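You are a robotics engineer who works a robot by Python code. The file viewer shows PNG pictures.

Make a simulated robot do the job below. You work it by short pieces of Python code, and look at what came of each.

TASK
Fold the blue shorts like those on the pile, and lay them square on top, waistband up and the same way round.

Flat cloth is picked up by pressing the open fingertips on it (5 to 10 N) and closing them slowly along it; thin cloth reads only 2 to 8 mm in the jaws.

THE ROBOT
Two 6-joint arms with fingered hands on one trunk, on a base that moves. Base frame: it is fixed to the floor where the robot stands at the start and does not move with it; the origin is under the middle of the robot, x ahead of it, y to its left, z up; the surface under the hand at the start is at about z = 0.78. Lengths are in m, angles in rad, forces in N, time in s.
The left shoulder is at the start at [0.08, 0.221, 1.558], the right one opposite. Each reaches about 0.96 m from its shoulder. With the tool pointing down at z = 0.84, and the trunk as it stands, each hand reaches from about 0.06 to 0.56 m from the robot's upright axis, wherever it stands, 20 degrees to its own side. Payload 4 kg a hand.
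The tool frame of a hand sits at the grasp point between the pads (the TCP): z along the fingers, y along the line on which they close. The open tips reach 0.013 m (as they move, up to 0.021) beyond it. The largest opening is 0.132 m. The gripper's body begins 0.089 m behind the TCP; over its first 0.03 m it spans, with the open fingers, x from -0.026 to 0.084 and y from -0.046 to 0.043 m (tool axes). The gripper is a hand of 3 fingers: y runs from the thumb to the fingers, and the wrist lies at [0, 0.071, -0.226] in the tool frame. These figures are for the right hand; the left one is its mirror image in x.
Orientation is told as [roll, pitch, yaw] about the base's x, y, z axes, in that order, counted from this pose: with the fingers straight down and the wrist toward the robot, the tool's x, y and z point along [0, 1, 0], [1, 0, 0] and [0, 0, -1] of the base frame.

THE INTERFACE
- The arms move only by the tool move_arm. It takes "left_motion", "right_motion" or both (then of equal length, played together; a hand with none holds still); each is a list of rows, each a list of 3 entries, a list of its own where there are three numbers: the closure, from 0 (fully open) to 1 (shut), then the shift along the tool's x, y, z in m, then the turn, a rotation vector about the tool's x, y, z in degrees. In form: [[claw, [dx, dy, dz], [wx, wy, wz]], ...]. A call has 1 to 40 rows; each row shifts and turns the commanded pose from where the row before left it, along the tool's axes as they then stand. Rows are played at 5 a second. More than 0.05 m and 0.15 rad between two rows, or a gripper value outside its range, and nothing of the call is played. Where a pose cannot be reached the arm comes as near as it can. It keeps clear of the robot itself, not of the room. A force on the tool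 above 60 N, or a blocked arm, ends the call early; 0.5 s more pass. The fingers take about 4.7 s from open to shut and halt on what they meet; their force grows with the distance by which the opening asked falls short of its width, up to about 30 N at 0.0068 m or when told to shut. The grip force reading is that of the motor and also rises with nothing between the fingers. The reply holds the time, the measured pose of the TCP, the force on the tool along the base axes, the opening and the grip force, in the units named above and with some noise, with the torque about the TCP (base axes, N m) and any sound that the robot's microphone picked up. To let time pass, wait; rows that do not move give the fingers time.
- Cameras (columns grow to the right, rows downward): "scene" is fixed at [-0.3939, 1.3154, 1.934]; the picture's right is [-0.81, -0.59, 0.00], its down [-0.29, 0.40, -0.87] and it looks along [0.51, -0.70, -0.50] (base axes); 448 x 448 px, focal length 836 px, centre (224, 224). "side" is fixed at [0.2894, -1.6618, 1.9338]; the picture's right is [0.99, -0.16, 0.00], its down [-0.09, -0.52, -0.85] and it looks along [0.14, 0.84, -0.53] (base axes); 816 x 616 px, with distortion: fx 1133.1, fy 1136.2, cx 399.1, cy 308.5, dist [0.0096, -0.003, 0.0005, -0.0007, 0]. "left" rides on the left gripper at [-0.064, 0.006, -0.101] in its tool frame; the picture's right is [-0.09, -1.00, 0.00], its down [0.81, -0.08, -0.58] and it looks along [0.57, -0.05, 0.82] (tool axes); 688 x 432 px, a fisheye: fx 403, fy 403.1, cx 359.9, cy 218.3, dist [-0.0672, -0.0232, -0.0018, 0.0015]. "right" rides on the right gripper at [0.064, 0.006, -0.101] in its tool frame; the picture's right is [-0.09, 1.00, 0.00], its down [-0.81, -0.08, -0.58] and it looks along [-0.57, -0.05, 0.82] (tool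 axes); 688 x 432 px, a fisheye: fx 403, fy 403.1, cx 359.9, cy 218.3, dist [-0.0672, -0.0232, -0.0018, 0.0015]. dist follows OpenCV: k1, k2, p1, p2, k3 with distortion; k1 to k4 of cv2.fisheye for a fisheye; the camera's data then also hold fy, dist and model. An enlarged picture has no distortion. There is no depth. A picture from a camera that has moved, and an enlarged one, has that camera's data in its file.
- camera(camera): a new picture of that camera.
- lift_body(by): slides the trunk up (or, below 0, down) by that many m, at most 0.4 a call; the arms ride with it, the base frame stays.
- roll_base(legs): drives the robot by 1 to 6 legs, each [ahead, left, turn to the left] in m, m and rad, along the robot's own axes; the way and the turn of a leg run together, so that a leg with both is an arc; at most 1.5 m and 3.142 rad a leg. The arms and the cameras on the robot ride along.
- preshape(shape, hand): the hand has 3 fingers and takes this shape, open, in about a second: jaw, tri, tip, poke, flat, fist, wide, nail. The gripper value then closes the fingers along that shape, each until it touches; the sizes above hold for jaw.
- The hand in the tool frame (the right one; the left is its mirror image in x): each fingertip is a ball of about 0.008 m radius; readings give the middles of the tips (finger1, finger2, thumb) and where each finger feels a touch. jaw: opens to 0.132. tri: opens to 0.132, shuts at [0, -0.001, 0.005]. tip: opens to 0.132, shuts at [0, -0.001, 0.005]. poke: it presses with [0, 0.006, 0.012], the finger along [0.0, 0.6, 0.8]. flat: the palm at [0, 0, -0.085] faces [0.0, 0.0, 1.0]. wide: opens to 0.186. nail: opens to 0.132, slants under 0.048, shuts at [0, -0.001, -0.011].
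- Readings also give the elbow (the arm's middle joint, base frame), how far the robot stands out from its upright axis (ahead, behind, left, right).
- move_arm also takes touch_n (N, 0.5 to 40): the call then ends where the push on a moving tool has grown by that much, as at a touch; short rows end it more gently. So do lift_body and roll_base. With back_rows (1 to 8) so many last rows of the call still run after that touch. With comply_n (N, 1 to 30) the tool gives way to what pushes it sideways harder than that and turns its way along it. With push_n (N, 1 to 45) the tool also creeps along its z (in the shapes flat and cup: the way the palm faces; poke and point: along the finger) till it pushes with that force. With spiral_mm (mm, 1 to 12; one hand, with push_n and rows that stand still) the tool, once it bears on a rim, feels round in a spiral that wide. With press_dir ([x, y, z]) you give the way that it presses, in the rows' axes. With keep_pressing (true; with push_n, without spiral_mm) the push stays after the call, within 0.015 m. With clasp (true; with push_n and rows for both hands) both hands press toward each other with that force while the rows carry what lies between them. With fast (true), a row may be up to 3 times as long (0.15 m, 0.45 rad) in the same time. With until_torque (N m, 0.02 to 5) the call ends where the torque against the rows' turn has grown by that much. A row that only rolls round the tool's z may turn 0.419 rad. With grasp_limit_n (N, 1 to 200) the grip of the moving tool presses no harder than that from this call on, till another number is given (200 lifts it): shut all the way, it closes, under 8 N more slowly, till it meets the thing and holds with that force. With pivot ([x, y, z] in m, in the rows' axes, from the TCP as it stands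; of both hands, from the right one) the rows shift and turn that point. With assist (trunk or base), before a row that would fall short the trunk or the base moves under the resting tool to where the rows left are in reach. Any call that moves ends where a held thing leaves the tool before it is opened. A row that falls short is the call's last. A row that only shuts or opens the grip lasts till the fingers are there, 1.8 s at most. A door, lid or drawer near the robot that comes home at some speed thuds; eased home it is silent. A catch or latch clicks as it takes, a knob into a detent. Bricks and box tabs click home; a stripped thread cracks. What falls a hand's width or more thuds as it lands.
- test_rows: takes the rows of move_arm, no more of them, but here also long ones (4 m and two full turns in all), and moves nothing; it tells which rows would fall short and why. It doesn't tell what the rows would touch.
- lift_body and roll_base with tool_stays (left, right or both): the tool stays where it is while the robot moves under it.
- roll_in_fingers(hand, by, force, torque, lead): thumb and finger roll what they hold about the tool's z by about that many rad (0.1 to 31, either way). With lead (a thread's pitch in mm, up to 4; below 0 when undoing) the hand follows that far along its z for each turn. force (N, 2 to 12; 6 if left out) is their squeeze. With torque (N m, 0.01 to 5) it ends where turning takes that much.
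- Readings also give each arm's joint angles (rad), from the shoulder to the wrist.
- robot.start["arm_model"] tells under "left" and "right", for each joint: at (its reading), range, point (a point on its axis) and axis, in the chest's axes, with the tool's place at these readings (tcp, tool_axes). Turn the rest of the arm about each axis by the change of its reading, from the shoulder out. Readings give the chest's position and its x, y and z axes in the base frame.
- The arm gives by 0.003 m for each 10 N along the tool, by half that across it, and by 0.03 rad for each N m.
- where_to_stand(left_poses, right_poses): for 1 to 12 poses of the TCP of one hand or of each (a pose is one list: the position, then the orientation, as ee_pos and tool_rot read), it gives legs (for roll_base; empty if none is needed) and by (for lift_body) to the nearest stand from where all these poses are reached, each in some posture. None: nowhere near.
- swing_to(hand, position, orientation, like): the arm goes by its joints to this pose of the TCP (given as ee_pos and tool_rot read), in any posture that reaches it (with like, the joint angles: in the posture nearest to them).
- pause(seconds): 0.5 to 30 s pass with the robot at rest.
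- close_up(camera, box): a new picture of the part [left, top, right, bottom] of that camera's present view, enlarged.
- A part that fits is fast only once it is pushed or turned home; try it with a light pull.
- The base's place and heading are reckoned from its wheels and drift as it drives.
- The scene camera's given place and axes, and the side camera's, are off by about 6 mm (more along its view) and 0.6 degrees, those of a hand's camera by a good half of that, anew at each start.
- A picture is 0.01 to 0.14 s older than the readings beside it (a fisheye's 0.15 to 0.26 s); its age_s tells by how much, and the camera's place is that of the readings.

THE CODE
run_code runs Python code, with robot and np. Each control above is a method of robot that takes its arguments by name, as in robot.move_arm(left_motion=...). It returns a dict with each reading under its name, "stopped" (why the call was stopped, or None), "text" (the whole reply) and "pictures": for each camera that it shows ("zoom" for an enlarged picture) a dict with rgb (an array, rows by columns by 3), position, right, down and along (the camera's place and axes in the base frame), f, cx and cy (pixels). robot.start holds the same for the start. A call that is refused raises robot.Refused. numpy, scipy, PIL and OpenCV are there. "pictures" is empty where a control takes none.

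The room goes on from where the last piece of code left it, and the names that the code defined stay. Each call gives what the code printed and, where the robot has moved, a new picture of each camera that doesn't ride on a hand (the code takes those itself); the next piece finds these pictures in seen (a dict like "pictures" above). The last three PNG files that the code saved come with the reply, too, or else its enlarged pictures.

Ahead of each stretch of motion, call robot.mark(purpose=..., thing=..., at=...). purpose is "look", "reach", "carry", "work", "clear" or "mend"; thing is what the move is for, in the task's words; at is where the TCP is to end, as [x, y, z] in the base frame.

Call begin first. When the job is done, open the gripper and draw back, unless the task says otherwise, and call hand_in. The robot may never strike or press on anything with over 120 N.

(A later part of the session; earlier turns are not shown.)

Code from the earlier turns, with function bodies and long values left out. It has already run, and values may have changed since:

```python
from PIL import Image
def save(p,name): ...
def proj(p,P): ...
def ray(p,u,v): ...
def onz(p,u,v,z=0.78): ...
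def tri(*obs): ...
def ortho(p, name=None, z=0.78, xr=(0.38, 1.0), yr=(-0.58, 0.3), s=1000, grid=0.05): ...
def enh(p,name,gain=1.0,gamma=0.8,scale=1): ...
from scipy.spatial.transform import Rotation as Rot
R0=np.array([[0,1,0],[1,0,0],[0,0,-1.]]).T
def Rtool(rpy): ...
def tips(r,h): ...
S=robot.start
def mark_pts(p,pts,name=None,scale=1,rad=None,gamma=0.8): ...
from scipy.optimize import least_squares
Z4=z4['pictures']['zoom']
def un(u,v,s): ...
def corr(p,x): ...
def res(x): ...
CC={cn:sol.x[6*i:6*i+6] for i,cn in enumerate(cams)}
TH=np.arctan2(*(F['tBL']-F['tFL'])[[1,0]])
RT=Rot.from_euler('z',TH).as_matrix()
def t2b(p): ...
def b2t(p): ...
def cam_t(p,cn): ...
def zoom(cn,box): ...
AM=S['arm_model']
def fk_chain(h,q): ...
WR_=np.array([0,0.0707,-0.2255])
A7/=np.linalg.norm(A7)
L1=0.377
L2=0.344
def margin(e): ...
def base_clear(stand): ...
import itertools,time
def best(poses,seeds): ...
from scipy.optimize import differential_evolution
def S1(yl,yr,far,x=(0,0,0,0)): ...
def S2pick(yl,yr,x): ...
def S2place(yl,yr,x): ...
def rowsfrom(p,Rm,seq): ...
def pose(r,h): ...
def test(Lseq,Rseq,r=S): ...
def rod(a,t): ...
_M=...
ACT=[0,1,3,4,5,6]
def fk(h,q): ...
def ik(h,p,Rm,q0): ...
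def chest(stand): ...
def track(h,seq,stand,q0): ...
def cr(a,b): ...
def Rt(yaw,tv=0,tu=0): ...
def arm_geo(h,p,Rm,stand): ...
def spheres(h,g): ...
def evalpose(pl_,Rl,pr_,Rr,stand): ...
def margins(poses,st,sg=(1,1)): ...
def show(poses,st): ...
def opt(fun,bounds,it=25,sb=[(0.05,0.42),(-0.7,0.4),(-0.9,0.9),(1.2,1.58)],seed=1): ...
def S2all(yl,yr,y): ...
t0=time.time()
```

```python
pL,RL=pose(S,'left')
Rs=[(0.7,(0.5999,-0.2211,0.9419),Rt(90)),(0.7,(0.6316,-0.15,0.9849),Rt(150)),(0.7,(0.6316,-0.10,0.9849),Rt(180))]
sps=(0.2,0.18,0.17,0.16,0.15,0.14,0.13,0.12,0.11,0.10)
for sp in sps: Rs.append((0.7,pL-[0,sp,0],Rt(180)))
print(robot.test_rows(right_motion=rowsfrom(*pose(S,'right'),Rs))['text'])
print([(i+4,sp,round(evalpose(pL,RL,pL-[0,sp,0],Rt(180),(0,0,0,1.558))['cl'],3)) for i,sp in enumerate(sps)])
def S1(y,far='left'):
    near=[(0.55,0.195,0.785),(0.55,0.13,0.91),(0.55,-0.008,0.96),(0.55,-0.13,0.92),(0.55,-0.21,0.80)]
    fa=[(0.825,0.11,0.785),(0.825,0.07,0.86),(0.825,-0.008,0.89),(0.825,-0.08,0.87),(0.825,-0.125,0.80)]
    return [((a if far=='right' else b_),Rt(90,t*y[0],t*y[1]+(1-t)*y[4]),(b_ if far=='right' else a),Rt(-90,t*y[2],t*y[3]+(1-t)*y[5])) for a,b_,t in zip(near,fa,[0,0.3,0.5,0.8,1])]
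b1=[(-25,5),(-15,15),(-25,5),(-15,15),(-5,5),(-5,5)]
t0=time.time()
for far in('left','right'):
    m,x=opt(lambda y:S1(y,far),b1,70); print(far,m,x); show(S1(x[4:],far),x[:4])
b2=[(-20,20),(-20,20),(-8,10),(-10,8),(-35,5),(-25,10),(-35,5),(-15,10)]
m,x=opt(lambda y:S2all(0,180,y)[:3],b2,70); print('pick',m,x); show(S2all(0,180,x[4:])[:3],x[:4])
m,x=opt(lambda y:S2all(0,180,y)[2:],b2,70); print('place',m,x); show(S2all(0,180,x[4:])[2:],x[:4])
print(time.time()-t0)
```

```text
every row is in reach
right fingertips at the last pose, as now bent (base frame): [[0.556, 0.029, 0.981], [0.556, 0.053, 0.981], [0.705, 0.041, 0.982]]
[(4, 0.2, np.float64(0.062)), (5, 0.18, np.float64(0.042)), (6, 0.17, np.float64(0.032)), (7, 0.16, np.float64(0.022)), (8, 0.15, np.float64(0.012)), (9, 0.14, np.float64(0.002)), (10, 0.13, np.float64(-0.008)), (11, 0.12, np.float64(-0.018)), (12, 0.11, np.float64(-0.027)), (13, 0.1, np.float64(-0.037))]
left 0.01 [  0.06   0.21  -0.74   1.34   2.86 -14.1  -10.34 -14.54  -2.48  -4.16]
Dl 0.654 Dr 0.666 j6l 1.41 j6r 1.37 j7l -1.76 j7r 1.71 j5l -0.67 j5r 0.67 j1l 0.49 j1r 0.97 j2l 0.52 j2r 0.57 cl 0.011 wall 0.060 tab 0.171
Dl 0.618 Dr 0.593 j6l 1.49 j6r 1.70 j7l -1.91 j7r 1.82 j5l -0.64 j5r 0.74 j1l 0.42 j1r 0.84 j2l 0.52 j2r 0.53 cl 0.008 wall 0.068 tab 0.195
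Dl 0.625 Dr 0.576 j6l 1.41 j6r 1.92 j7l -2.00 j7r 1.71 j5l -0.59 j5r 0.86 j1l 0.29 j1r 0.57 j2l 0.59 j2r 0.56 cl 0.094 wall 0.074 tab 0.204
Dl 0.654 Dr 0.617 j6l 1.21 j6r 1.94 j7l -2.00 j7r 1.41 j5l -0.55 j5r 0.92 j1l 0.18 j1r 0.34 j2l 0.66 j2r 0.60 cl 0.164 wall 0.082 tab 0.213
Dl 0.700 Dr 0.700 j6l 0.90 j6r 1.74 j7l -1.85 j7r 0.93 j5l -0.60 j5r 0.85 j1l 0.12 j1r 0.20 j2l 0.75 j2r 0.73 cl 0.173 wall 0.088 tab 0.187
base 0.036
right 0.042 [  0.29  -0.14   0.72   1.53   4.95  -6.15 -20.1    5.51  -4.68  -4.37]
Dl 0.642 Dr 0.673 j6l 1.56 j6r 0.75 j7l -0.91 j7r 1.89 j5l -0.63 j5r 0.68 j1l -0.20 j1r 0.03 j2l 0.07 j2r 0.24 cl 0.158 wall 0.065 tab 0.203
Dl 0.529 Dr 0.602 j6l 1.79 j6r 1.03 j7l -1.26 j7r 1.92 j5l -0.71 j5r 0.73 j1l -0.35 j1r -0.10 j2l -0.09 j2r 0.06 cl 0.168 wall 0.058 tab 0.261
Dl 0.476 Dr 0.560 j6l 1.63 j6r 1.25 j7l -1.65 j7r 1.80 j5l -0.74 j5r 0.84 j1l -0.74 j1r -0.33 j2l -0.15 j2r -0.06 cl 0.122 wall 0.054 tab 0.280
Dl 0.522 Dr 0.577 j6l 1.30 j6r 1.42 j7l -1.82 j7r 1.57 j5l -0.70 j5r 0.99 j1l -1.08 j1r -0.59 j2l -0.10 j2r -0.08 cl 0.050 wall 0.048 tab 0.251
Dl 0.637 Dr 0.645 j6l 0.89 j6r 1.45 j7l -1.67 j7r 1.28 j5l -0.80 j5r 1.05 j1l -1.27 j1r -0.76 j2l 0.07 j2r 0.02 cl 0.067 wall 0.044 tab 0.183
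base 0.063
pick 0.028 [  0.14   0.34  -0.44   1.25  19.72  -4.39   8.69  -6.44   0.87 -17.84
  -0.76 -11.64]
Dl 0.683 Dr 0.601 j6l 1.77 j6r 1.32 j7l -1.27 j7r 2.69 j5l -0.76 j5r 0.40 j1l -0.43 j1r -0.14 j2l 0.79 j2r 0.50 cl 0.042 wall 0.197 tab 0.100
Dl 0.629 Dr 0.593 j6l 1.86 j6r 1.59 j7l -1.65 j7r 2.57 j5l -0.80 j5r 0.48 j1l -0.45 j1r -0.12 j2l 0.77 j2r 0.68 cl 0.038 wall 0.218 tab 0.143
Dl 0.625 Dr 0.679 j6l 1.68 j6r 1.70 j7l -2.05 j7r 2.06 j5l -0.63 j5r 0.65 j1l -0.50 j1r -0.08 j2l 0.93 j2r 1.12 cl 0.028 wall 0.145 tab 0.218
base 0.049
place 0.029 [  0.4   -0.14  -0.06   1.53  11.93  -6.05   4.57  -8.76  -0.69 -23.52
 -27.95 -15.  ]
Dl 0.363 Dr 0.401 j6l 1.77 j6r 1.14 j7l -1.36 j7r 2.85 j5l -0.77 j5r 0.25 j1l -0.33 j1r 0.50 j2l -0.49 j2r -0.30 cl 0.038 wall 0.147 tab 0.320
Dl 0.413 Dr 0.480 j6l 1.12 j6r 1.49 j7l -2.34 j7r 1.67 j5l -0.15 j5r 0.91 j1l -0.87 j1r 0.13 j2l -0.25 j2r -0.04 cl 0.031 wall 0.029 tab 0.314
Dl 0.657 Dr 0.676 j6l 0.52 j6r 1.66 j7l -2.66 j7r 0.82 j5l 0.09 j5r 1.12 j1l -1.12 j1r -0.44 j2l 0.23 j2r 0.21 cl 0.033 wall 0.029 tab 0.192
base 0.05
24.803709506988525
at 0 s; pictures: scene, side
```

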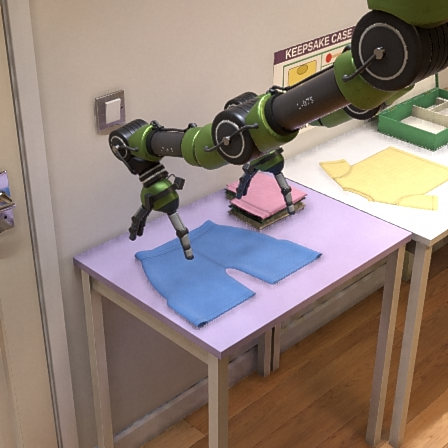

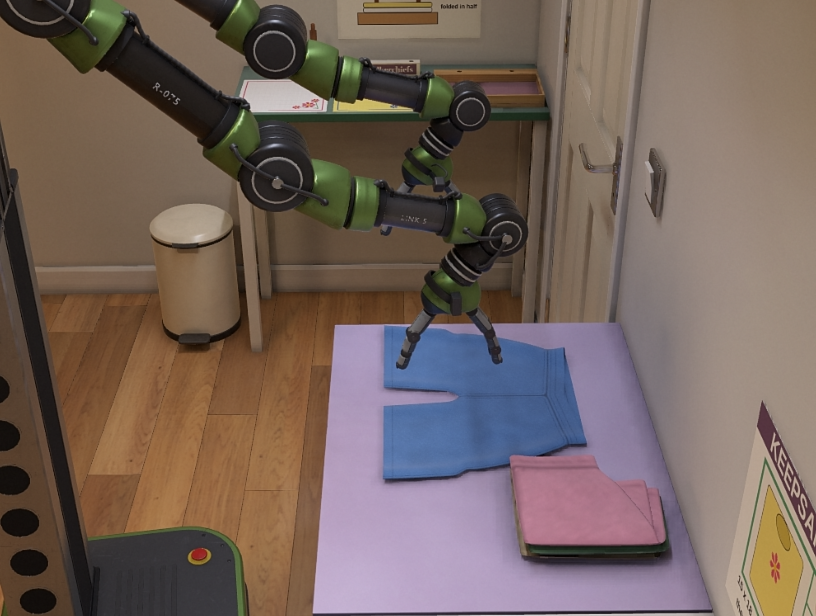

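```python
def S1(y):
    near=[(0.55,0.19,0.80),(0.55,0.13,0.92),(0.55,-0.008,0.96),(0.55,-0.13,0.92),(0.55,-0.20,0.81),(0.55,-0.225,0.85)]
    fa=[(0.825,0.105,0.80),(0.825,0.07,0.86),(0.825,-0.008,0.89),(0.825,-0.08,0.87),(0.825,-0.115,0.81),(0.825,-0.14,0.85)]
    return [(a,Rt(90,t*y[0],t*y[1]),b_,Rt(-90,t*y[2],t*y[3])) for a,b_,t in zip(near,fa,[0,0.15,0.4,0.75,1,1])]
for thm in(0.5,0.62,0.75):
    m,x=opt(S1,[(-25,-15),(-6,0),(-28,-20),(-1,1)],40,sb=[(0.15,0.4),(-0.3,0),(0.2,thm),(1.557,1.558)]); print(thm,m,x); show(S1(x[4:]),x[:4])
zsd=zoom('side',[360,300,620,500])
ortho(zsd,'o1.png',z=0.787,xr=(0.47,0.9),yr=(-0.28,0.26),s=1800,grid=0.02)
ortho(cam_t(Z4,'scene'),'o2.png',z=0.787,xr=(0.47,0.9),yr=(-0.28,0.26),s=1800,grid=0.02)
```

```text
0.5 0.013 [  0.38  -0.16   0.43   1.56 -15.04  -0.34 -22.36  -0.13]
Dl 0.597 Dr 0.704 j6l 1.71 j6r 0.61 j7l -0.73 j7r 1.95 j5l -0.48 j5r 0.76 j1l 0.35 j1r 0.48 j2l -0.21 j2r 0.39 cl 0.157 wall 0.055 tab 0.220
Dl 0.468 Dr 0.637 j6l 1.86 j6r 0.85 j7l -1.09 j7r 2.10 j5l -0.57 j5r 0.65 j1l 0.13 j1r 0.41 j2l -0.42 j2r 0.15 cl 0.157 wall 0.055 tab 0.270
Dl 0.415 Dr 0.578 j6l 1.50 j6r 1.00 j7l -1.75 j7r 1.94 j5l -0.58 j5r 0.79 j1l -0.62 j1r 0.22 j2l -0.52 j2r -0.06 cl 0.143 wall 0.055 tab 0.286
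Dl 0.481 Dr 0.580 j6l 1.24 j6r 1.12 j7l -2.27 j7r 1.58 j5l -0.37 j5r 1.03 j1l -1.19 j1r -0.04 j2l -0.32 j2r -0.16 cl 0.081 wall 0.055 tab 0.255
Dl 0.608 Dr 0.636 j6l 0.93 j6r 1.18 j7l -2.38 j7r 1.22 j5l -0.30 j5r 1.21 j1l -1.38 j1r -0.21 j2l -0.08 j2r -0.10 cl 0.043 wall 0.055 tab 0.191
Dl 0.586 Dr 0.599 j6l 1.04 j6r 1.30 j7l -2.47 j7r 1.31 j5l -0.26 j5r 1.14 j1l -1.42 j1r -0.30 j2l -0.06 j2r -0.17 cl 0.014 wall 0.055 tab 0.226
base 0.029
0.62 0.012 [  0.39  -0.16   0.43   1.56 -15.03  -0.12 -21.35  -0.38]
Dl 0.594 Dr 0.700 j6l 1.72 j6r 0.61 j7l -0.71 j7r 1.99 j5l -0.46 j5r 0.73 j1l 0.37 j1r 0.50 j2l -0.23 j2r 0.36 cl 0.157 wall 0.055 tab 0.221
Dl 0.464 Dr 0.633 j6l 1.87 j6r 0.84 j7l -1.06 j7r 2.12 j5l -0.56 j5r 0.64 j1l 0.15 j1r 0.43 j2l -0.44 j2r 0.13 cl 0.157 wall 0.055 tab 0.269
Dl 0.411 Dr 0.573 j6l 1.49 j6r 0.99 j7l -1.75 j7r 1.96 j5l -0.58 j5r 0.77 j1l -0.63 j1r 0.25 j2l -0.54 j2r -0.08 cl 0.143 wall 0.055 tab 0.286
Dl 0.478 Dr 0.574 j6l 1.22 j6r 1.10 j7l -2.29 j7r 1.60 j5l -0.37 j5r 1.02 j1l -1.22 j1r -0.02 j2l -0.34 j2r -0.18 cl 0.083 wall 0.056 tab 0.256
Dl 0.605 Dr 0.630 j6l 0.93 j6r 1.15 j7l -2.41 j7r 1.24 j5l -0.29 j5r 1.19 j1l -1.41 j1r -0.19 j2l -0.10 j2r -0.13 cl 0.043 wall 0.056 tab 0.193
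Dl 0.583 Dr 0.592 j6l 1.04 j6r 1.28 j7l -2.50 j7r 1.33 j5l -0.26 j5r 1.13 j1l -1.45 j1r -0.28 j2l -0.08 j2r -0.20 cl 0.014 wall 0.056 tab 0.228
base 0.025
0.75 0.013 [  0.38  -0.16   0.43   1.56 -15.01  -0.37 -21.38  -0.08]
Dl 0.597 Dr 0.704 j6l 1.71 j6r 0.61 j7l -0.73 j7r 1.95 j5l -0.48 j5r 0.76 j1l 0.35 j1r 0.48 j2l -0.21 j2r 0.39 cl 0.157 wall 0.055 tab 0.220
Dl 0.468 Dr 0.638 j6l 1.86 j6r 0.85 j7l -1.09 j7r 2.10 j5l -0.57 j5r 0.65 j1l 0.13 j1r 0.41 j2l -0.42 j2r 0.15 cl 0.157 wall 0.055 tab 0.270
Dl 0.415 Dr 0.578 j6l 1.50 j6r 1.00 j7l -1.75 j7r 1.94 j5l -0.58 j5r 0.78 j1l -0.62 j1r 0.23 j2l -0.52 j2r -0.05 cl 0.142 wall 0.055 tab 0.286
Dl 0.481 Dr 0.579 j6l 1.24 j6r 1.11 j7l -2.27 j7r 1.59 j5l -0.37 j5r 1.02 j1l -1.19 j1r -0.03 j2l -0.32 j2r -0.16 cl 0.081 wall 0.055 tab 0.256
Dl 0.608 Dr 0.635 j6l 0.93 j6r 1.16 j7l -2.38 j7r 1.24 j5l -0.30 j5r 1.19 j1l -1.38 j1r -0.20 j2l -0.08 j2r -0.11 cl 0.043 wall 0.055 tab 0.193
Dl 0.586 Dr 0.597 j6l 1.04 j6r 1.29 j7l -2.47 j7r 1.33 j5l -0.26 j5r 1.12 j1l -1.42 j1r -0.29 j2l -0.06 j2r -0.18 cl 0.014 wall 0.055 tab 0.228
base 0.029
at 0 s; pictures: o1.png, o2.png
```

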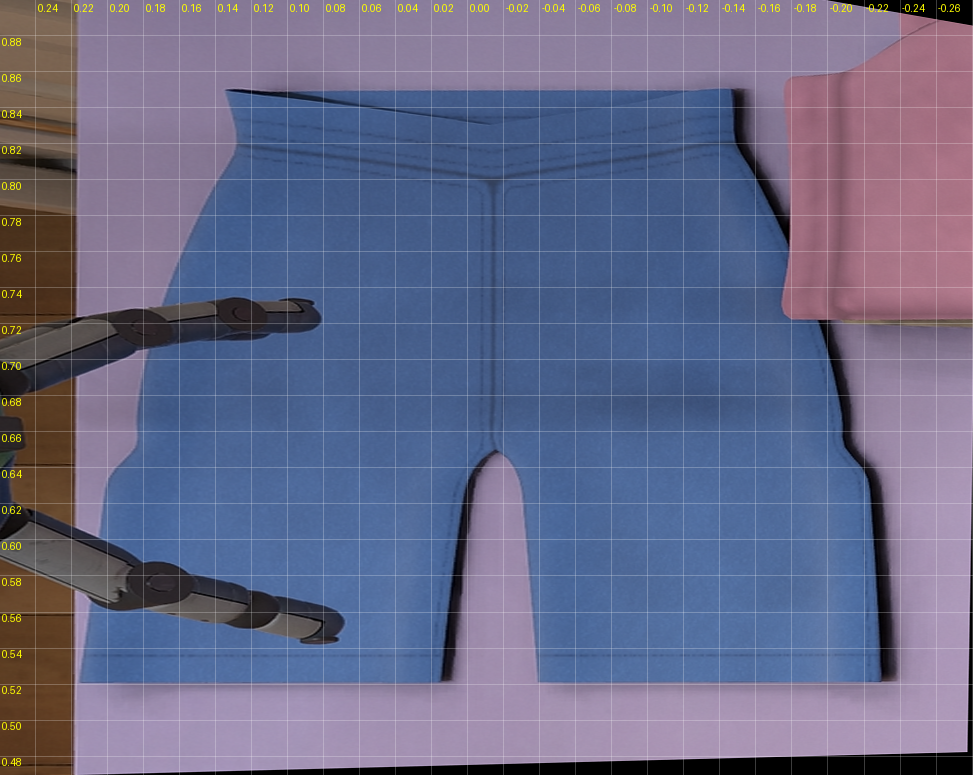

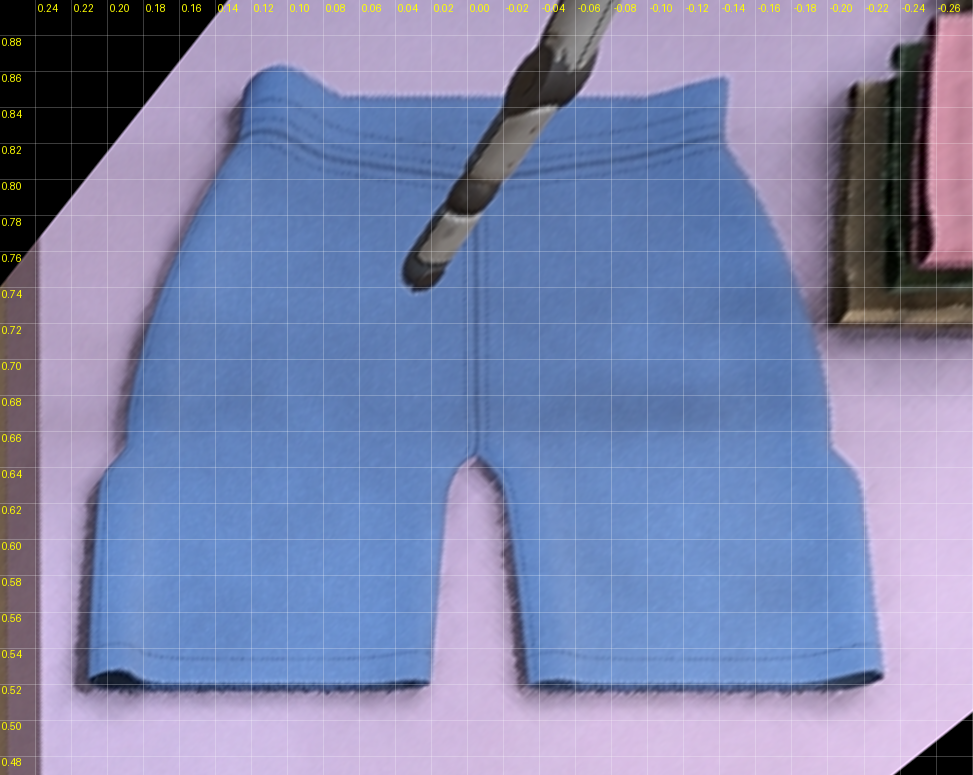

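```python
for st in((0.32,-0.15,0.6,1.558),(0.34,-0.15,0.5,1.54),(0.31,-0.16,0.65,1.54)):
    for y in((-10,-5,-22,0),(-10,5,-22,0)):
        es=[evalpose(*p,st) for p in S1(y)]
        print(st,y,'D',round(max(max(e['Dl'],e['Dr']) for e in es),3),'j6',round(max(max(e['j6l'],e['j6r']) for e in es),2),'cl',[round(e['cl'],3) for e in es],'j1',round(min(e['j1l'] for e in es),2),'base',round(base_clear(st),3))
# frames: table <-> reported base frame (with odometry correction)
OD=np.zeros(4)  # dx,dy,dz,dtheta in the table frame, about (0.7,-0.1)
PV=np.array([0.7,-0.1,0])
def rep2t(p,Rm=None):
    Q=rod([0,0,1],OD[3]); q=Q@(b2t(p)-PV)+PV+OD[:3]
    return q if Rm is None else (q,Q@RT.T@Rm)
def t2rep(p,Rm=None):
    Q=rod([0,0,1],OD[3]); q=t2b(Q.T@(np.asarray(p,float)-PV-OD[:3])+PV)
    return q if Rm is None else (q,RT@Q.T@Rm)
last=S
def cur(h): return rep2t(*pose(last,h))
def stand_now():
    x,y,th=last['robot x, y, heading']; p=rep2t(np.array([x,y,0.])); return (p[0],p[1],th-TH+OD[3],last['chest position'][2])
def tips_t(h): return np.array([rep2t(t) for t in tips(last,h)])
def report(r=None):
    r=r or last
    print('t',r['t'],'stopped',r['stopped'],'stand',np.round(stand_now(),3))
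    for h in('left','right'):
        p,Rm=cur(h); print(h,np.round(p,4),'rpy',np.round(Rot.from_matrix(Rm@R0.T).as_euler('xyz',degrees=True),1),'w',r[h+'_width'],'gf',r[h+'_grip_force'],'F',r[h+'_ft_force'],'\n   tips',r[h+'_fingertips'],'q',r[h+'_joint angles'])
from scipy.spatial.transform import Slerp
from scipy.interpolate import PchipInterpolator
def path(h,way,n,c0,start=None,ease=True):
    # way: list of (s in 0..1, closure, pos, R); smooth, n rows
    p0,Q0=start or cur(h); s=[0]+[w[0] for w in way]
    P=PchipInterpolator(s,np.array([p0]+[w[2] for w in way],float)); C=lambda t:np.interp(t,s,[c0]+[w[1] for w in way])
    SL=Slerp(s,Rot.from_matrix([Q0]+[w[3] for w in way]))
    t=np.arange(1,n+1)/n
    if ease: t=0.5*t+0.5*(1-np.cos(np.pi*t))/2
    t=np.clip(t,0,1)
    return [(float(C(x)),P(x),SL(x).as_matrix()) for x in t]
def check(Ls,Rs,st=None):
    st=st or stand_now(); n=len(Ls or Rs)
    Ls=Ls or [(0,*cur('left'))]*n; Rs=Rs or [(0,*cur('right'))]*n
    es=[evalpose(a[1],a[2],b_[1],b_[2],st) for a,b_ in zip(Ls,Rs)]
    print('check: '+' '.join('%s %.3f@%d'%(k,fn(e[k] for e in es),[e[k] for e in es].index(fn(e[k] for e in es))) for k,fn in(('Dl',max),('Dr',max),('j6l',max),('j6r',max),('cl',min),('wall',min),('tab',min))),'j7',np.round([max(abs(e['j7l']) for e in es),max(abs(e['j7r']) for e in es)],2))
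def mkrows(Ls,Rs):
    kw={}
    if Ls: kw['left_motion']=rowsfrom(*cur('left'),Ls)
    if Rs: kw['right_motion']=rowsfrom(*cur('right'),Rs)
    return kw
def dry(Ls,Rs):
    check(Ls,Rs); kw=mkrows(Ls,Rs)
    print('max step',[(round(max(np.linalg.norm(r[1]) for r in v),3),round(max(np.linalg.norm(r[2]) for r in v),1)) for v in kw.values()])
    print(robot.test_rows(**kw)['text'])
def go(Ls,Rs,**o):
    global last
    last=robot.move_arm(**mkrows(Ls,Rs),**o); report(); return last
ST1=(0.32,-0.15,0.6,1.558)
def rel(p,Rm,sf,st):  # pose that becomes (p,Rm) when the base goes from st to sf
    Q=rod([0,0,1],st[2]-sf[2]); return Q@(np.array(p)-[sf[0],sf[1],0])+[st[0],st[1],0],Q@Rm
s0=stand_now()
pl1,Rl1=rel((0.55,0.186,0.87),Rt(90),ST1,s0); pr1,Rr1=rel((0.825,0.103,0.87),Rt(-90),ST1,s0)
print(s0,pl1,pr1)
Ls=path('left',[(0.4,0.3,cur('left')[0]*0.85+0.15*pl1-[0,0,0.03],Rt(45)),(1,0.71,pl1,Rl1)],22,0)
Rs=path('right',[(0.4,0.3,cur('right')[0]*0.7+0.3*pr1,Rt(-45)),(1,0.71,pr1,Rr1)],22,0)
dry(Ls,Rs)
```

```text
(0.32, -0.15, 0.6, 1.558) (-10, -5, -22, 0) D 0.697 j6 1.8 cl [np.float64(0.157), np.float64(0.159), np.float64(0.131), np.float64(0.058), np.float64(0.044), np.float64(0.003)] j1 -1.39 base 0.03
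(0.32, -0.15, 0.6, 1.558) (-10, 5, -22, 0) D 0.697 j6 1.82 cl [np.float64(0.157), np.float64(0.156), np.float64(0.128), np.float64(0.052), np.float64(0.024), np.float64(-0.005)] j1 -1.32 base 0.03
(0.34, -0.15, 0.5, 1.54) (-10, -5, -22, 0) D 0.69 j6 1.86 cl [np.float64(0.157), np.float64(0.159), np.float64(0.139), np.float64(0.064), np.float64(0.045), np.float64(0.008)] j1 -1.39 base 0.017
(0.34, -0.15, 0.5, 1.54) (-10, 5, -22, 0) D 0.69 j6 1.88 cl [np.float64(0.157), np.float64(0.156), np.float64(0.134), np.float64(0.058), np.float64(0.029), np.float64(0.004)] j1 -1.31 base 0.017
(0.31, -0.16, 0.65, 1.54) (-10, -5, -22, 0) D 0.685 j6 1.86 cl [np.float64(0.157), np.float64(0.159), np.float64(0.128), np.float64(0.051), np.float64(0.032), np.float64(-0.006)] j1 -1.38 base 0.047
(0.31, -0.16, 0.65, 1.54) (-10, 5, -22, 0) D 0.685 j6 1.87 cl [np.float64(0.157), np.float64(0.156), np.float64(0.125), np.float64(0.045), np.float64(0.017), np.float64(-0.008)] j1 -1.31 base 0.047
(np.float64(-0.0014807608504180392), np.float64(-0.00023947297106226284), np.float64(0.15833472503992085), 1.5582) [0.35007039 0.20520586 0.87      ] [0.56320372 0.01262293 0.87      ]
check: Dl 0.721@1 Dr 0.710@0 j6l 1.914@0 j6r 1.972@0 cl 0.151@18 wall 0.217@0 tab 0.280@21 j7 [1.04 2.11]
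max step [(np.float64(0.021), np.float64(5.0)), (np.float64(0.01), np.float64(7.6))]
every row is in reach
left fingertips at the last pose, as now bent (base frame): [[0.428, 0.201, 0.866], [0.408, 0.215, 0.866], [0.334, 0.085, 0.867]]
right fingertips at the last pose, as now bent (base frame): [[0.524, -0.145, 0.866], [0.504, -0.132, 0.866], [0.599, -0.016, 0.867]]
at 0 s; pictures: scene, side
```

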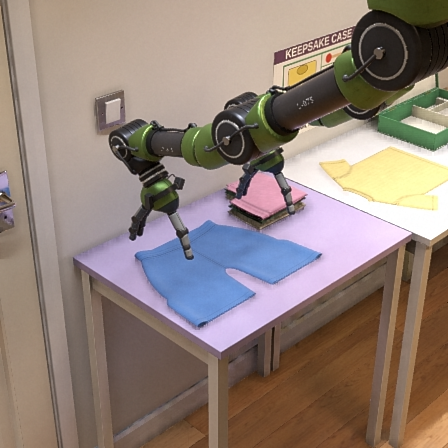

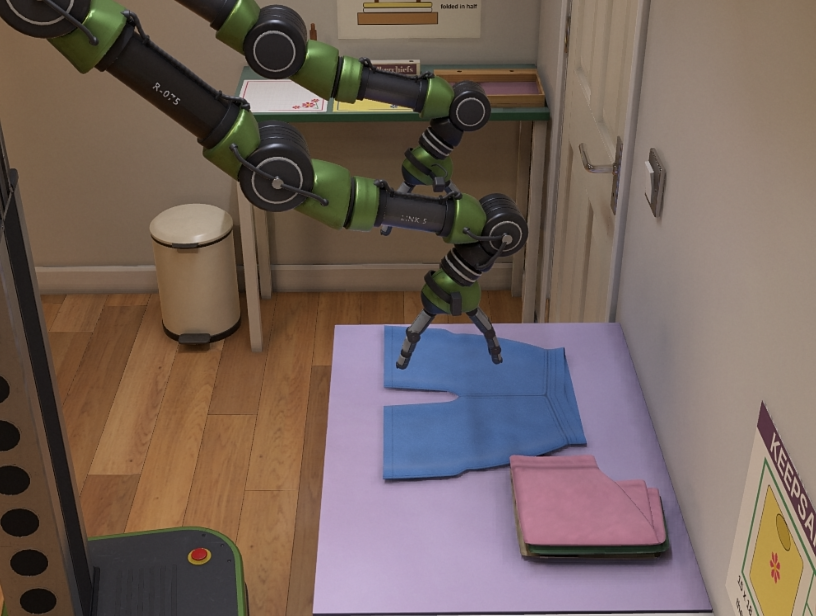

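```python
ST1=(0.31,-0.162,0.62,1.558); print(base_clear(ST1))
pl1,Rl1=rel((0.55,0.186,0.86),Rt(90),ST1,s0); pr1,Rr1=rel((0.825,0.103,0.86),Rt(-90),ST1,s0)
Ls=path('left',[(0.4,0.26,cur('left')[0]*0.8+0.2*pl1-[0,0,0.025],Rt(42)),(1,0.66,pl1,Rl1)],20,0)
Rs=path('right',[(0.4,0.26,cur('right')[0]*0.65+0.35*pr1,Rt(-42)),(1,0.66,pr1,Rr1)],20,0)
tx=robot.test_rows(**mkrows(Ls,Rs))['text']; print(tx[:200]); assert tx.startswith('every row')
def leg(sf,st=None):
    st=st or stand_now(); d=rod([0,0,1],-st[2])@np.array([sf[0]-st[0],sf[1]-st[1],0]); a=sf[2]-st[2]
    if abs(a)>1e-3: d=rod([0,0,1],-a/2)@d*(a/2)/np.sin(a/2)
    return [float(d[0]),float(d[1]),float(a)]
robot.mark(purpose='reach',thing='blue shorts: hem and waist corners of the left side',at=[float(x) for x in t2rep((0.55,0.186,0.80))])
go(Ls,Rs)
lg=leg(ST1); print(lg)
last=robot.roll_base(legs=[lg]); report(); print(last['text'])
```

```text
0.047599827726476626
every row is in reach
left fingertips at the last pose, as now bent (base frame): [[0.447, 0.196, 0.856], [0.427, 0.21, 0.856], [0.35, 0.082, 0.857]]
right fingertips at the last pose, as now bent (ba
t 5.5 stopped None stand [-1.000e-03 -0.000e+00  1.580e-01  1.558e+00]
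left [0.3658 0.2039 0.8611] rpy [ 0.1  0.  63.7] w 0.0448 gf 0.1 F [-0.7, 0.1, 0.0] 
   tips [[-0.0123, 0.0295, 0.0056], [0.0124, 0.0302, 0.0052], [0.0004, -0.0313, 0.0044]] q [-0.059, -0.04, 0.0, 1.445, 0.59, -1.782, 1.025]
right [0.5765 0.0082 0.8605] rpy [-1.000e-01  3.000e-01 -1.163e+02] w 0.0458 gf 0.1 F [-0.3, -0.6, 0.1] 
   tips [[0.0122, 0.0311, 0.0055], [-0.0121, 0.0307, 0.0052], [0.0002, -0.0316, 0.0033]] q [-0.173, 0.251, 0.0, 1.082, 0.623, -0.89, 2.073]
[0.22884184634222057, -0.2702399036071151, 0.46166527496007914]
t 8.4 stopped None stand [ 0.315 -0.162  0.607  1.558]
left [0.5573 0.1805 0.8611] rpy [ 0.2  0.  89.3] w 0.0448 gf 0.0 F [-0.6, 0.8, 0.7] 
   tips [[-0.0123, 0.0295, 0.0056], [0.0124, 0.0302, 0.0052], [0.0004, -0.0313, 0.0044]] q [-0.058, -0.04, 0.0, 1.445, 0.588, -1.784, 1.023]
right [0.8323 0.0946 0.8603] rpy [  0.    0.  -90.8] w 0.0458 gf 0.1 F [-0.4, 0.0, 0.8] 
   tips [[0.0122, 0.0311, 0.0055], [-0.0121, 0.0307, 0.0052], [0.0002, -0.0316, 0.0033]] q [-0.176, 0.253, 0.0, 1.082, 0.614, -0.892, 2.08]
t: 8.4
left_ee_pos: [0.579, 0.0892, 0.8611]
left_tool_rot: [0.004, 0.0, 1.398]
left_ft_force: [-0.6, 0.8, 0.7]
left_wrist_torque: [-0.11, -0.11, 0.01]
left_width: 0.0448
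left_grip_force: 0.0
left_shape: jaw
left_fingertips: [[-0.0123, 0.0295, 0.0056], [0.0124, 0.0302, 0.0052], [0.0004, -0.0313, 0.0044]]
left_joint angles: [-0.058, -0.04, 0.0, 1.445, 0.588, -1.784, 1.023]
left_elbow: [0.283, 0.033, 1.182]
right_ee_pos: [0.8367, -0.0395, 0.8603]
right_tool_rot: [0.0, 0.0, -1.745]
right_ft_force: [-0.4, 0.0, 0.8]
right_wrist_torque: [0.0, -0.04, 0.01]
right_width: 0.0458
right_grip_force: 0.1
right_shape: jaw
right_fingertips: [[0.0122, 0.0311, 0.0055], [-0.0121, 0.0307, 0.0052], [0.0002, -0.0316, 0.0033]]
right_joint angles: [-0.176, 0.253, 0.0, 1.082, 0.614, -0.892, 2.08]
right_elbow: [0.558, -0.299, 1.205]
trunk travel left (down, up): [-0.811, 0.029]
robot x, y, heading: [0.2846, -0.2106, 0.447]
stands out: [0.65, 0.29, 0.3, 0.3]
chest position: [0.2892, -0.2085, 1.5582]
chest axes: [[0.9022, 0.4313, -0.003], [-0.4313, 0.9022, 0.0006], [0.003, 0.0008, 1.0]]
at 8 s; pictures: scene, side
```

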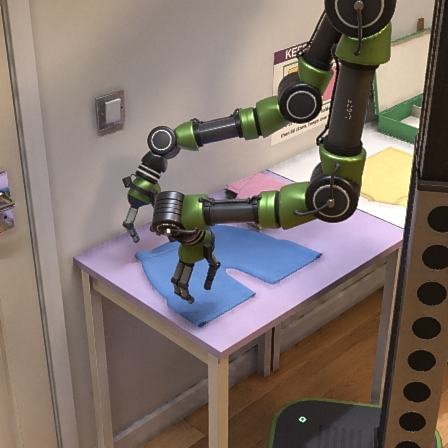

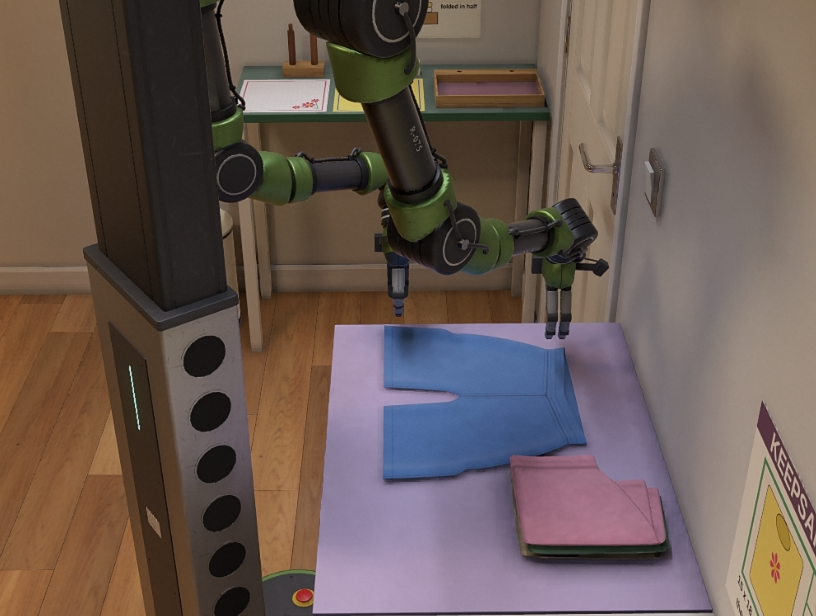

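```python
def box_at(cn,P,half):
    p=cam_t(S['pictures'][cn],cn); u,v=proj(p,np.asarray(P,float)); H,W=S['pictures'][cn]['rgb'].shape[:2]
    hw=half*(W/H); l=int(np.clip(u-hw,0,W-2*hw)); t=int(np.clip(v-half,0,H-2*half))
    return [l,t,int(l+2*hw),int(t+2*half)]
def handcam(h):
    p=robot.camera(camera=h)['pictures'][h]; return hand_t(p,h)
_Rh0={h:Rtool(S[h+'_tool_rot']) for h in('left','right')}
def hand_t(p,h):
    Q=Rtool(last[h+'_tool_rot'])@_Rh0[h].T; x=np.r_[Q@CC[h][:3],Q@CC[h][3:]]; q=corr(p,x)
    Qt=rod([0,0,1],OD[3])@RT.T; q['position']=rep2t(q['position'])
    for k in('right','down','along'): q[k]=Qt@q[k]
    return q
TT=np.vstack([tips_t('left'),tips_t('right')]); print(np.round(TT,4))
k1=zoom('side',[360,190,630,380]); k2=zoom('scene',[110,210,230,330])
mark_pts(k1,TT,'a.png',1.5,0.008); mark_pts(k2,TT,'b.png',2,0.008)
print(np.round((proj(k1,TT)+.5)*1.5-.5),np.round((proj(k2,TT)+.5)*2-.5))
hl=handcam('left'); hr=handcam('right')
Image.fromarray(np.vstack([hl['rgb'],hr['rgb']]).astype(np.uint8)).save('c.png')
```

```text
[[0.57   0.2098 0.8555]
 [0.5453 0.2108 0.8559]
 [0.5565 0.1492 0.8567]
 [0.844  0.0633 0.8548]
 [0.8197 0.0641 0.8551]
 [0.8329 0.1262 0.857 ]]
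[[226. 506.]
 [166. 504.]
 [195. 582.]
 [943. 695.]
 [880. 694.]
 [895. 604.]] [[545. 619.]
 [598. 652.]
 [721. 554.]
 [325. 123.]
 [370. 149.]
 [204. 195.]]
at 8 s; pictures: a.png, b.png, c.png
```

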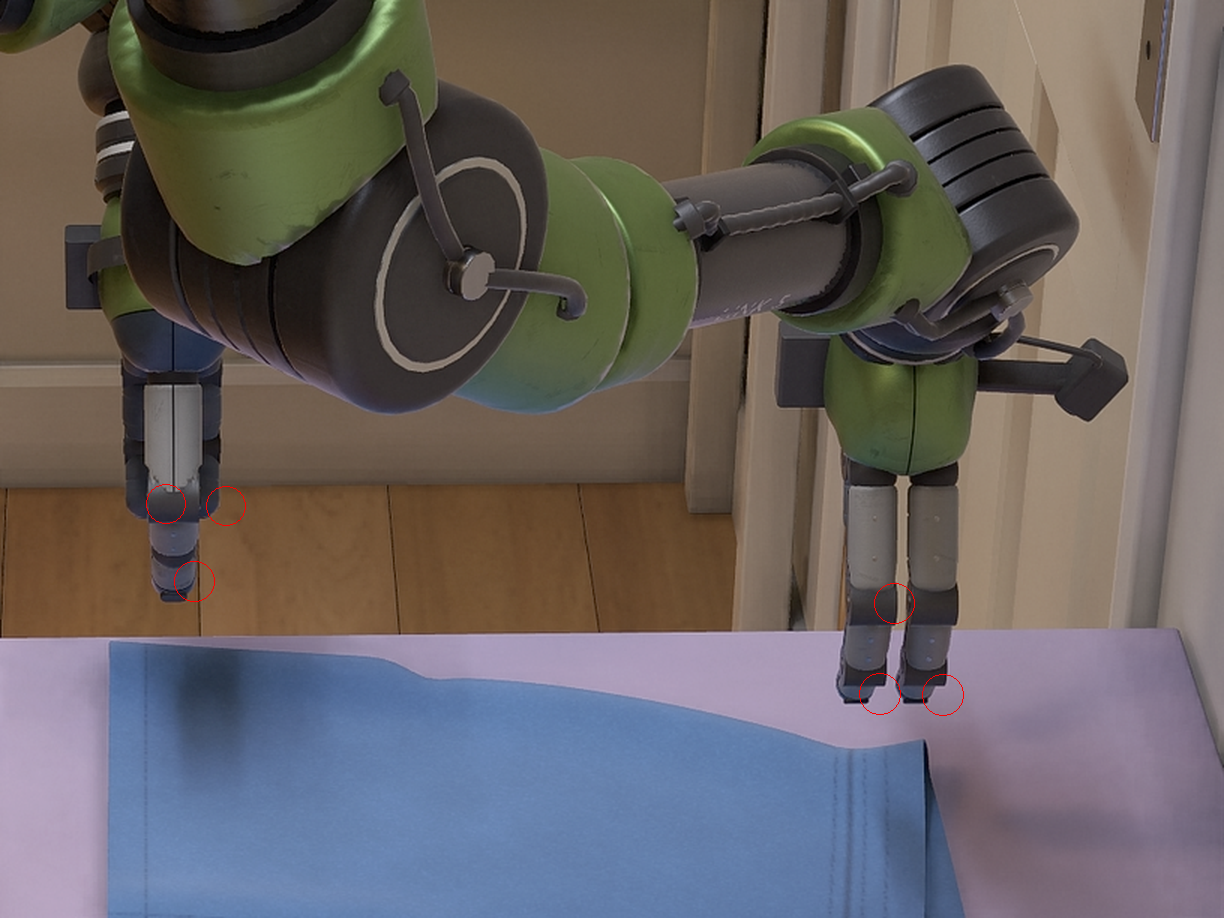

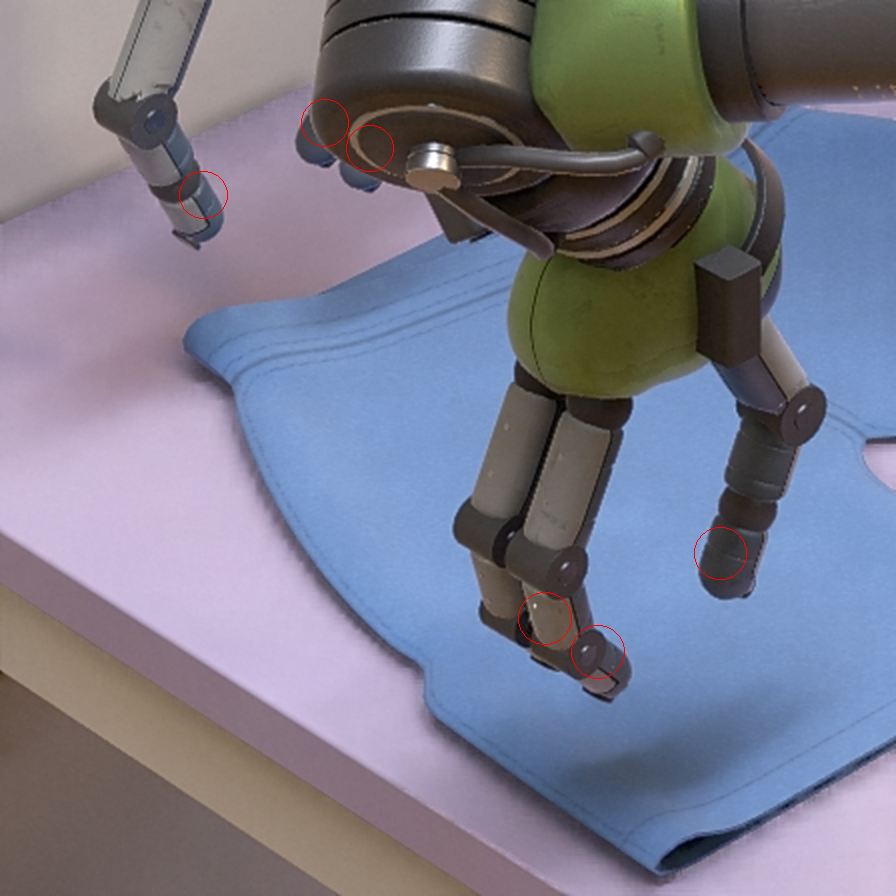

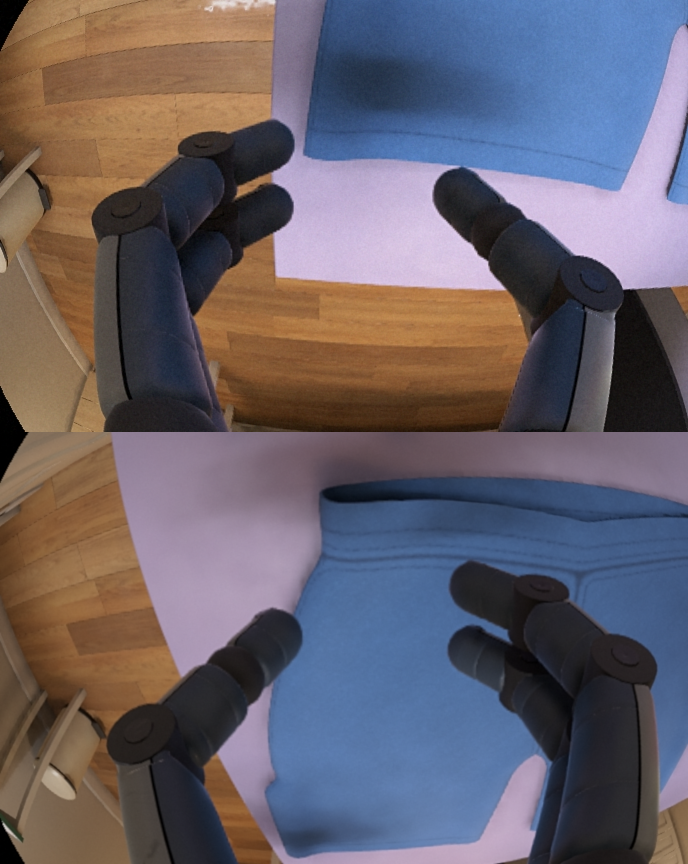

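```python
def fit_od(obs):
    global OD
    raw=np.vstack([tips(last,'left'),tips(last,'right')]); o0=OD.copy()
    def f(x):
        global OD
        OD=x; r=[]
        for p,i,uv in obs:
            P=rep2t(raw[i]); r+=list((proj(p,P)-uv)/p['f']*np.linalg.norm(P-p['position'])*1000)
        return np.r_[r,x[2]*500,(x[3]-o0[3])*60]
    s=least_squares(f,o0); r=f(s.x); print('OD',np.round(OD,4),np.round(r,1))
fit_od([(k1,2,un(173,579,1.5)),(k1,4,un(857,682,1.5)),(k1,3,un(917,682,1.5)),(k2,1,un(606,675,2)),(k2,2,un(725,572,2)),(k2,5,un(199,218,2)),(k2,3,un(319,143,2)),(k2,4,un(361,168,2))])
hl=handcam('left'); hr=handcam('right')
print(onz(hl,305,156,0.787),onz(hl,621,190,0.784),onz(hl,276,277,0.778),onz(hr,320,59,0.791),onz(hr,537,324,0.781))
print(np.round(tips_t('left'),4),np.round(tips_t('right'),4)); report()
```

```text
OD [-0.0054  0.0078 -0.0007  0.014 ] [-0.3 -1.2  0.   0.1  1.1  0.3  0.   0.1  0.7  0.9 -0.4 -0.4 -0.4 -0.
  0.8  0.2 -0.3  0.8]
[0.52151337 0.21189525 0.787     ] [0.52129834 0.02093307 0.784     ] [0.42960459 0.23082606 0.778     ] [0.85382217 0.12085777 0.791     ] [ 0.65281413 -0.01068845  0.781     ]
[[0.5602 0.2158 0.8548]
 [0.5355 0.2165 0.8553]
 [0.5476 0.155  0.856 ]] [[0.8363 0.0732 0.8541]
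 [0.812  0.0735 0.8544]
 [0.8243 0.1359 0.8563]]
t 8.4 stopped None stand [ 0.31  -0.16   0.621  1.558]
left [0.548  0.1863 0.8604] rpy [ 0.2  0.  90.1] w 0.0448 gf 0.0 F [-0.6, 0.8, 0.7] 
   tips [[-0.0123, 0.0295, 0.0056], [0.0124, 0.0302, 0.0052], [0.0004, -0.0313, 0.0044]] q [-0.058, -0.04, 0.0, 1.445, 0.588, -1.784, 1.023]
right [0.8241 0.1043 0.8596] rpy [  0.   0. -90.] w 0.0458 gf 0.1 F [-0.4, 0.0, 0.8] 
   tips [[0.0122, 0.0311, 0.0055], [-0.0121, 0.0307, 0.0052], [0.0002, -0.0316, 0.0033]] q [-0.176, 0.253, 0.0, 1.082, 0.614, -0.892, 2.08]
at 8 s; pictures: none, as the robot has not moved
```

```python
robot.mark(purpose='reach',thing='blue shorts: hem and waist corners of the left side',at=[float(x) for x in t2rep((0.548,0.183,0.795))])
Ls=path('left',[(1,0.69,(0.548,0.183,0.802),Rt(90))],6,0.66); Rs=path('right',[(1,0.69,(0.824,0.100,0.802),Rt(-90))],6,0.66)
check(Ls,Rs); go(Ls,Rs)
def still(c,n): return [[c,[0,0,0],[0,0,0]]]*n
last=robot.move_arm(left_motion=still(0.69,6),right_motion=still(0.69,6),push_n=7); report(); print(last['text'])
def hands(name='c.png'):
    global hl,hr
    hl=handcam('left'); hr=handcam('right')
    a=np.vstack([hl['rgb'],hr['rgb']]).astype(float)/255
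    Image.fromarray((a**0.75*255).astype(np.uint8)).save(name)
hands()
```

```text
check: Dl 0.639@5 Dr 0.699@5 j6l 1.759@0 j6r 0.867@0 cl 0.156@0 wall 0.056@0 tab 0.222@5 j7 [1.01 2.06]
t 10.4 stopped None stand [ 0.31  -0.16   0.621  1.558]
left [0.5469 0.1833 0.8021] rpy [ 0.1 -0.  90.1] w 0.0416 gf 0.0 F [-0.2, 0.3, 0.7] 
   tips [[-0.0116, 0.029, 0.0048], [0.0122, 0.0293, 0.0048], [0.0005, -0.0299, 0.0044]] q [-0.065, 0.017, 0.0, 1.197, 0.578, -1.621, 0.925]
right [0.8228 0.1    0.8028] rpy [  0.1   0.  -89.9] w 0.0434 gf 0.0 F [0.0, -0.2, 0.7] 
   tips [[0.0113, 0.0291, 0.0051], [-0.012, 0.0295, 0.0052], [0.0001, -0.0295, 0.0038]] q [-0.169, 0.346, 0.0, 0.759, 0.759, -0.716, 1.869]
t 12.3 stopped None stand [ 0.31  -0.16   0.621  1.558]
left [0.5469 0.183  0.7948] rpy [ 0.1  0.1 90. ] w 0.042 gf 0.0 F [-2.6, 0.6, 8.2] 
   tips [[-0.0116, 0.029, 0.0048], [0.0122, 0.0293, 0.0048], [0.0005, -0.0299, 0.0044]] q [-0.065, 0.033, 0.0, 1.154, 0.579, -1.6, 0.908]
right [0.823  0.1    0.7943] rpy [  0.2  -0.1 -90. ] w 0.0357 gf 3.0 F [-0.8, -1.3, 4.3] 
   tips [[0.0123, 0.0241, 0.004], [-0.0114, 0.0237, 0.0044], [-0.0004, -0.0226, 0.0023]] q [-0.171, 0.379, 0.0, 0.674, 0.796, -0.679, 1.819]
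t: 12.3
left_ee_pos: [0.5774, 0.0861, 0.7955]
left_tool_rot: [0.002, 0.002, 1.396]
left_ft_force: [-2.6, 0.6, 8.2]
left_mean force: [-0.99, 0.14, 2.81]
left_wrist_torque: [-0.14, -0.11, -0.02]
left_width: 0.042
left_grip_force: 0.0
left_shape: jaw
left_fingertips: [[-0.0116, 0.029, 0.0048], [0.0122, 0.0293, 0.0048], [0.0005, -0.0299, 0.0044]]
left_joint angles: [-0.065, 0.033, 0.0, 1.154, 0.579, -1.6, 0.908]
left_elbow: [0.308, 0.043, 1.185]
right_ee_pos: [0.8349, -0.0435, 0.795]
right_tool_rot: [0.003, -0.002, -1.745]
right_ft_force: [-0.8, -1.3, 4.3]
right_mean force: [-0.44, -0.55, 2.77]
right_wrist_torque: [-0.09, 0.04, 0.02]
right_width: 0.0357
right_grip_force: 3.0
right_shape: jaw
right_fingertips: [[0.0123, 0.0241, 0.004], [-0.0114, 0.0237, 0.0044], [-0.0004, -0.0226, 0.0023]]
right_joint angles: [-0.171, 0.379, 0.0, 0.674, 0.796, -0.679, 1.819]
right_elbow: [0.594, -0.274, 1.224]
left joints allow a turn about the tool's z of: [4.189, -1.745]
right joints allow a turn about the tool's z of: [0.524, -0.349]
trunk travel left (down, up): [-0.811, 0.029]
robot x, y, heading: [0.2845, -0.2106, 0.447]
stands out: [0.64, 0.29, 0.3, 0.3]
chest position: [0.2863, -0.2088, 1.5583]
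chest axes: [[0.9022, 0.4314, -0.0013], [-0.4314, 0.9022, -0.0001], [0.0011, 0.0006, 1.0]]
at 12 s; pictures: scene, side, c.png
```

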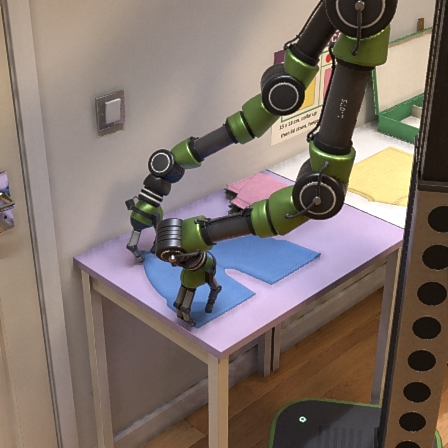

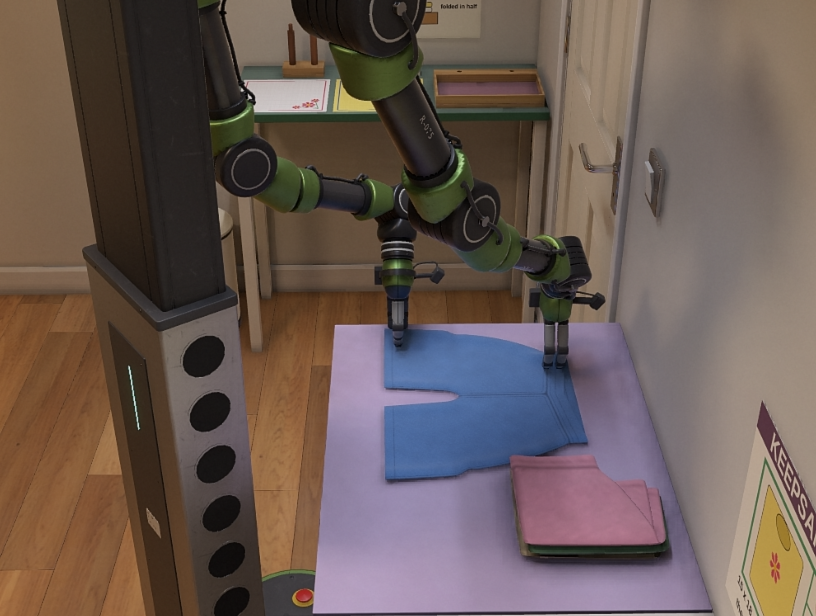

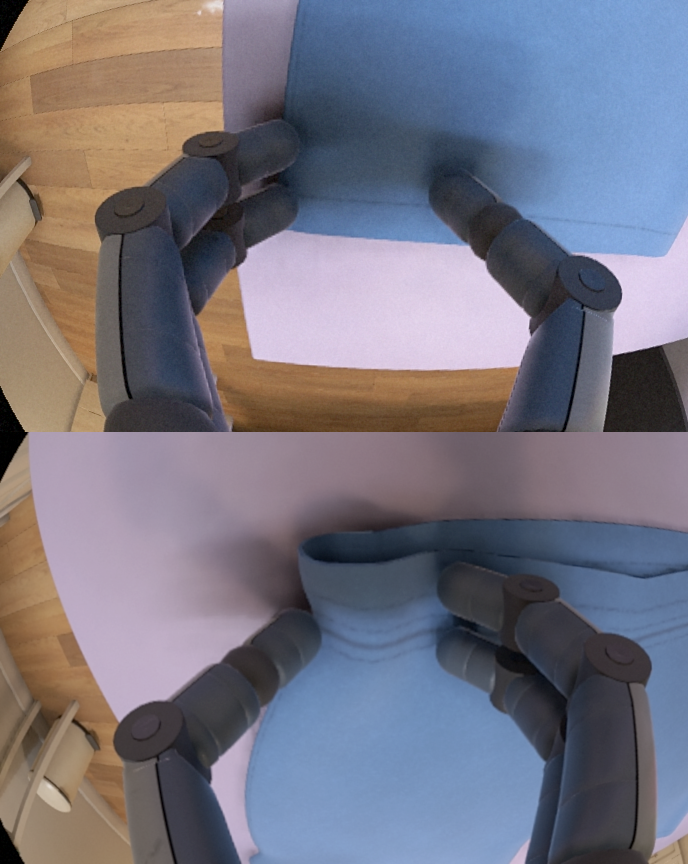

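```python
robot.mark(purpose='work',thing='blue shorts: pinch the left side seam at hem and waist',at=[float(x) for x in t2rep((0.547,0.177,0.795))])
cs_=np.linspace(0.69,1,13)[1:]
Lr=[[float(c),[0,-0.0005,0],[0,0,0]] for c in cs_]+still(1,4)
Rr=[[float(c),[0,0.0005,0],[0,0,0]] for c in cs_]+still(1,4)
last=robot.move_arm(left_motion=Lr,right_motion=Rr,push_n=6); report()
print([l for l in last['text'].split('\n') if 'touch' in l or 'feel' in l])
hands()
k2=zoom('scene',[110,220,230,340]); enh(k2,'b.png',1,0.8,2)
```

```text
t 19.4 stopped None stand [ 0.31  -0.16   0.621  1.558]
left [0.5474 0.1776 0.7924] rpy [-0.3 -0.1 90. ] w 0.0066 gf 30.5 F [-0.8, 1.4, 7.5] 
   tips [[-0.0121, 0.0072, 0.0034], [0.0123, 0.0073, 0.004], [-0.0002, -0.0044, 0.0011]] q [-0.079, 0.023, 0.0, 1.159, 0.585, -1.581, 0.911]
right [0.8231 0.0944 0.7928] rpy [  0.2   0.1 -89.9] w 0.0115 gf 29.5 F [0.4, 1.0, 4.7] 
   tips [[0.0128, 0.0085, 0.0033], [-0.0117, 0.0094, 0.003], [0.0003, -0.0088, 0.0017]] q [-0.161, 0.363, 0.0, 0.693, 0.803, -0.688, 1.806]
[]
at 19 s; pictures: scene, side, c.png, b.png
```

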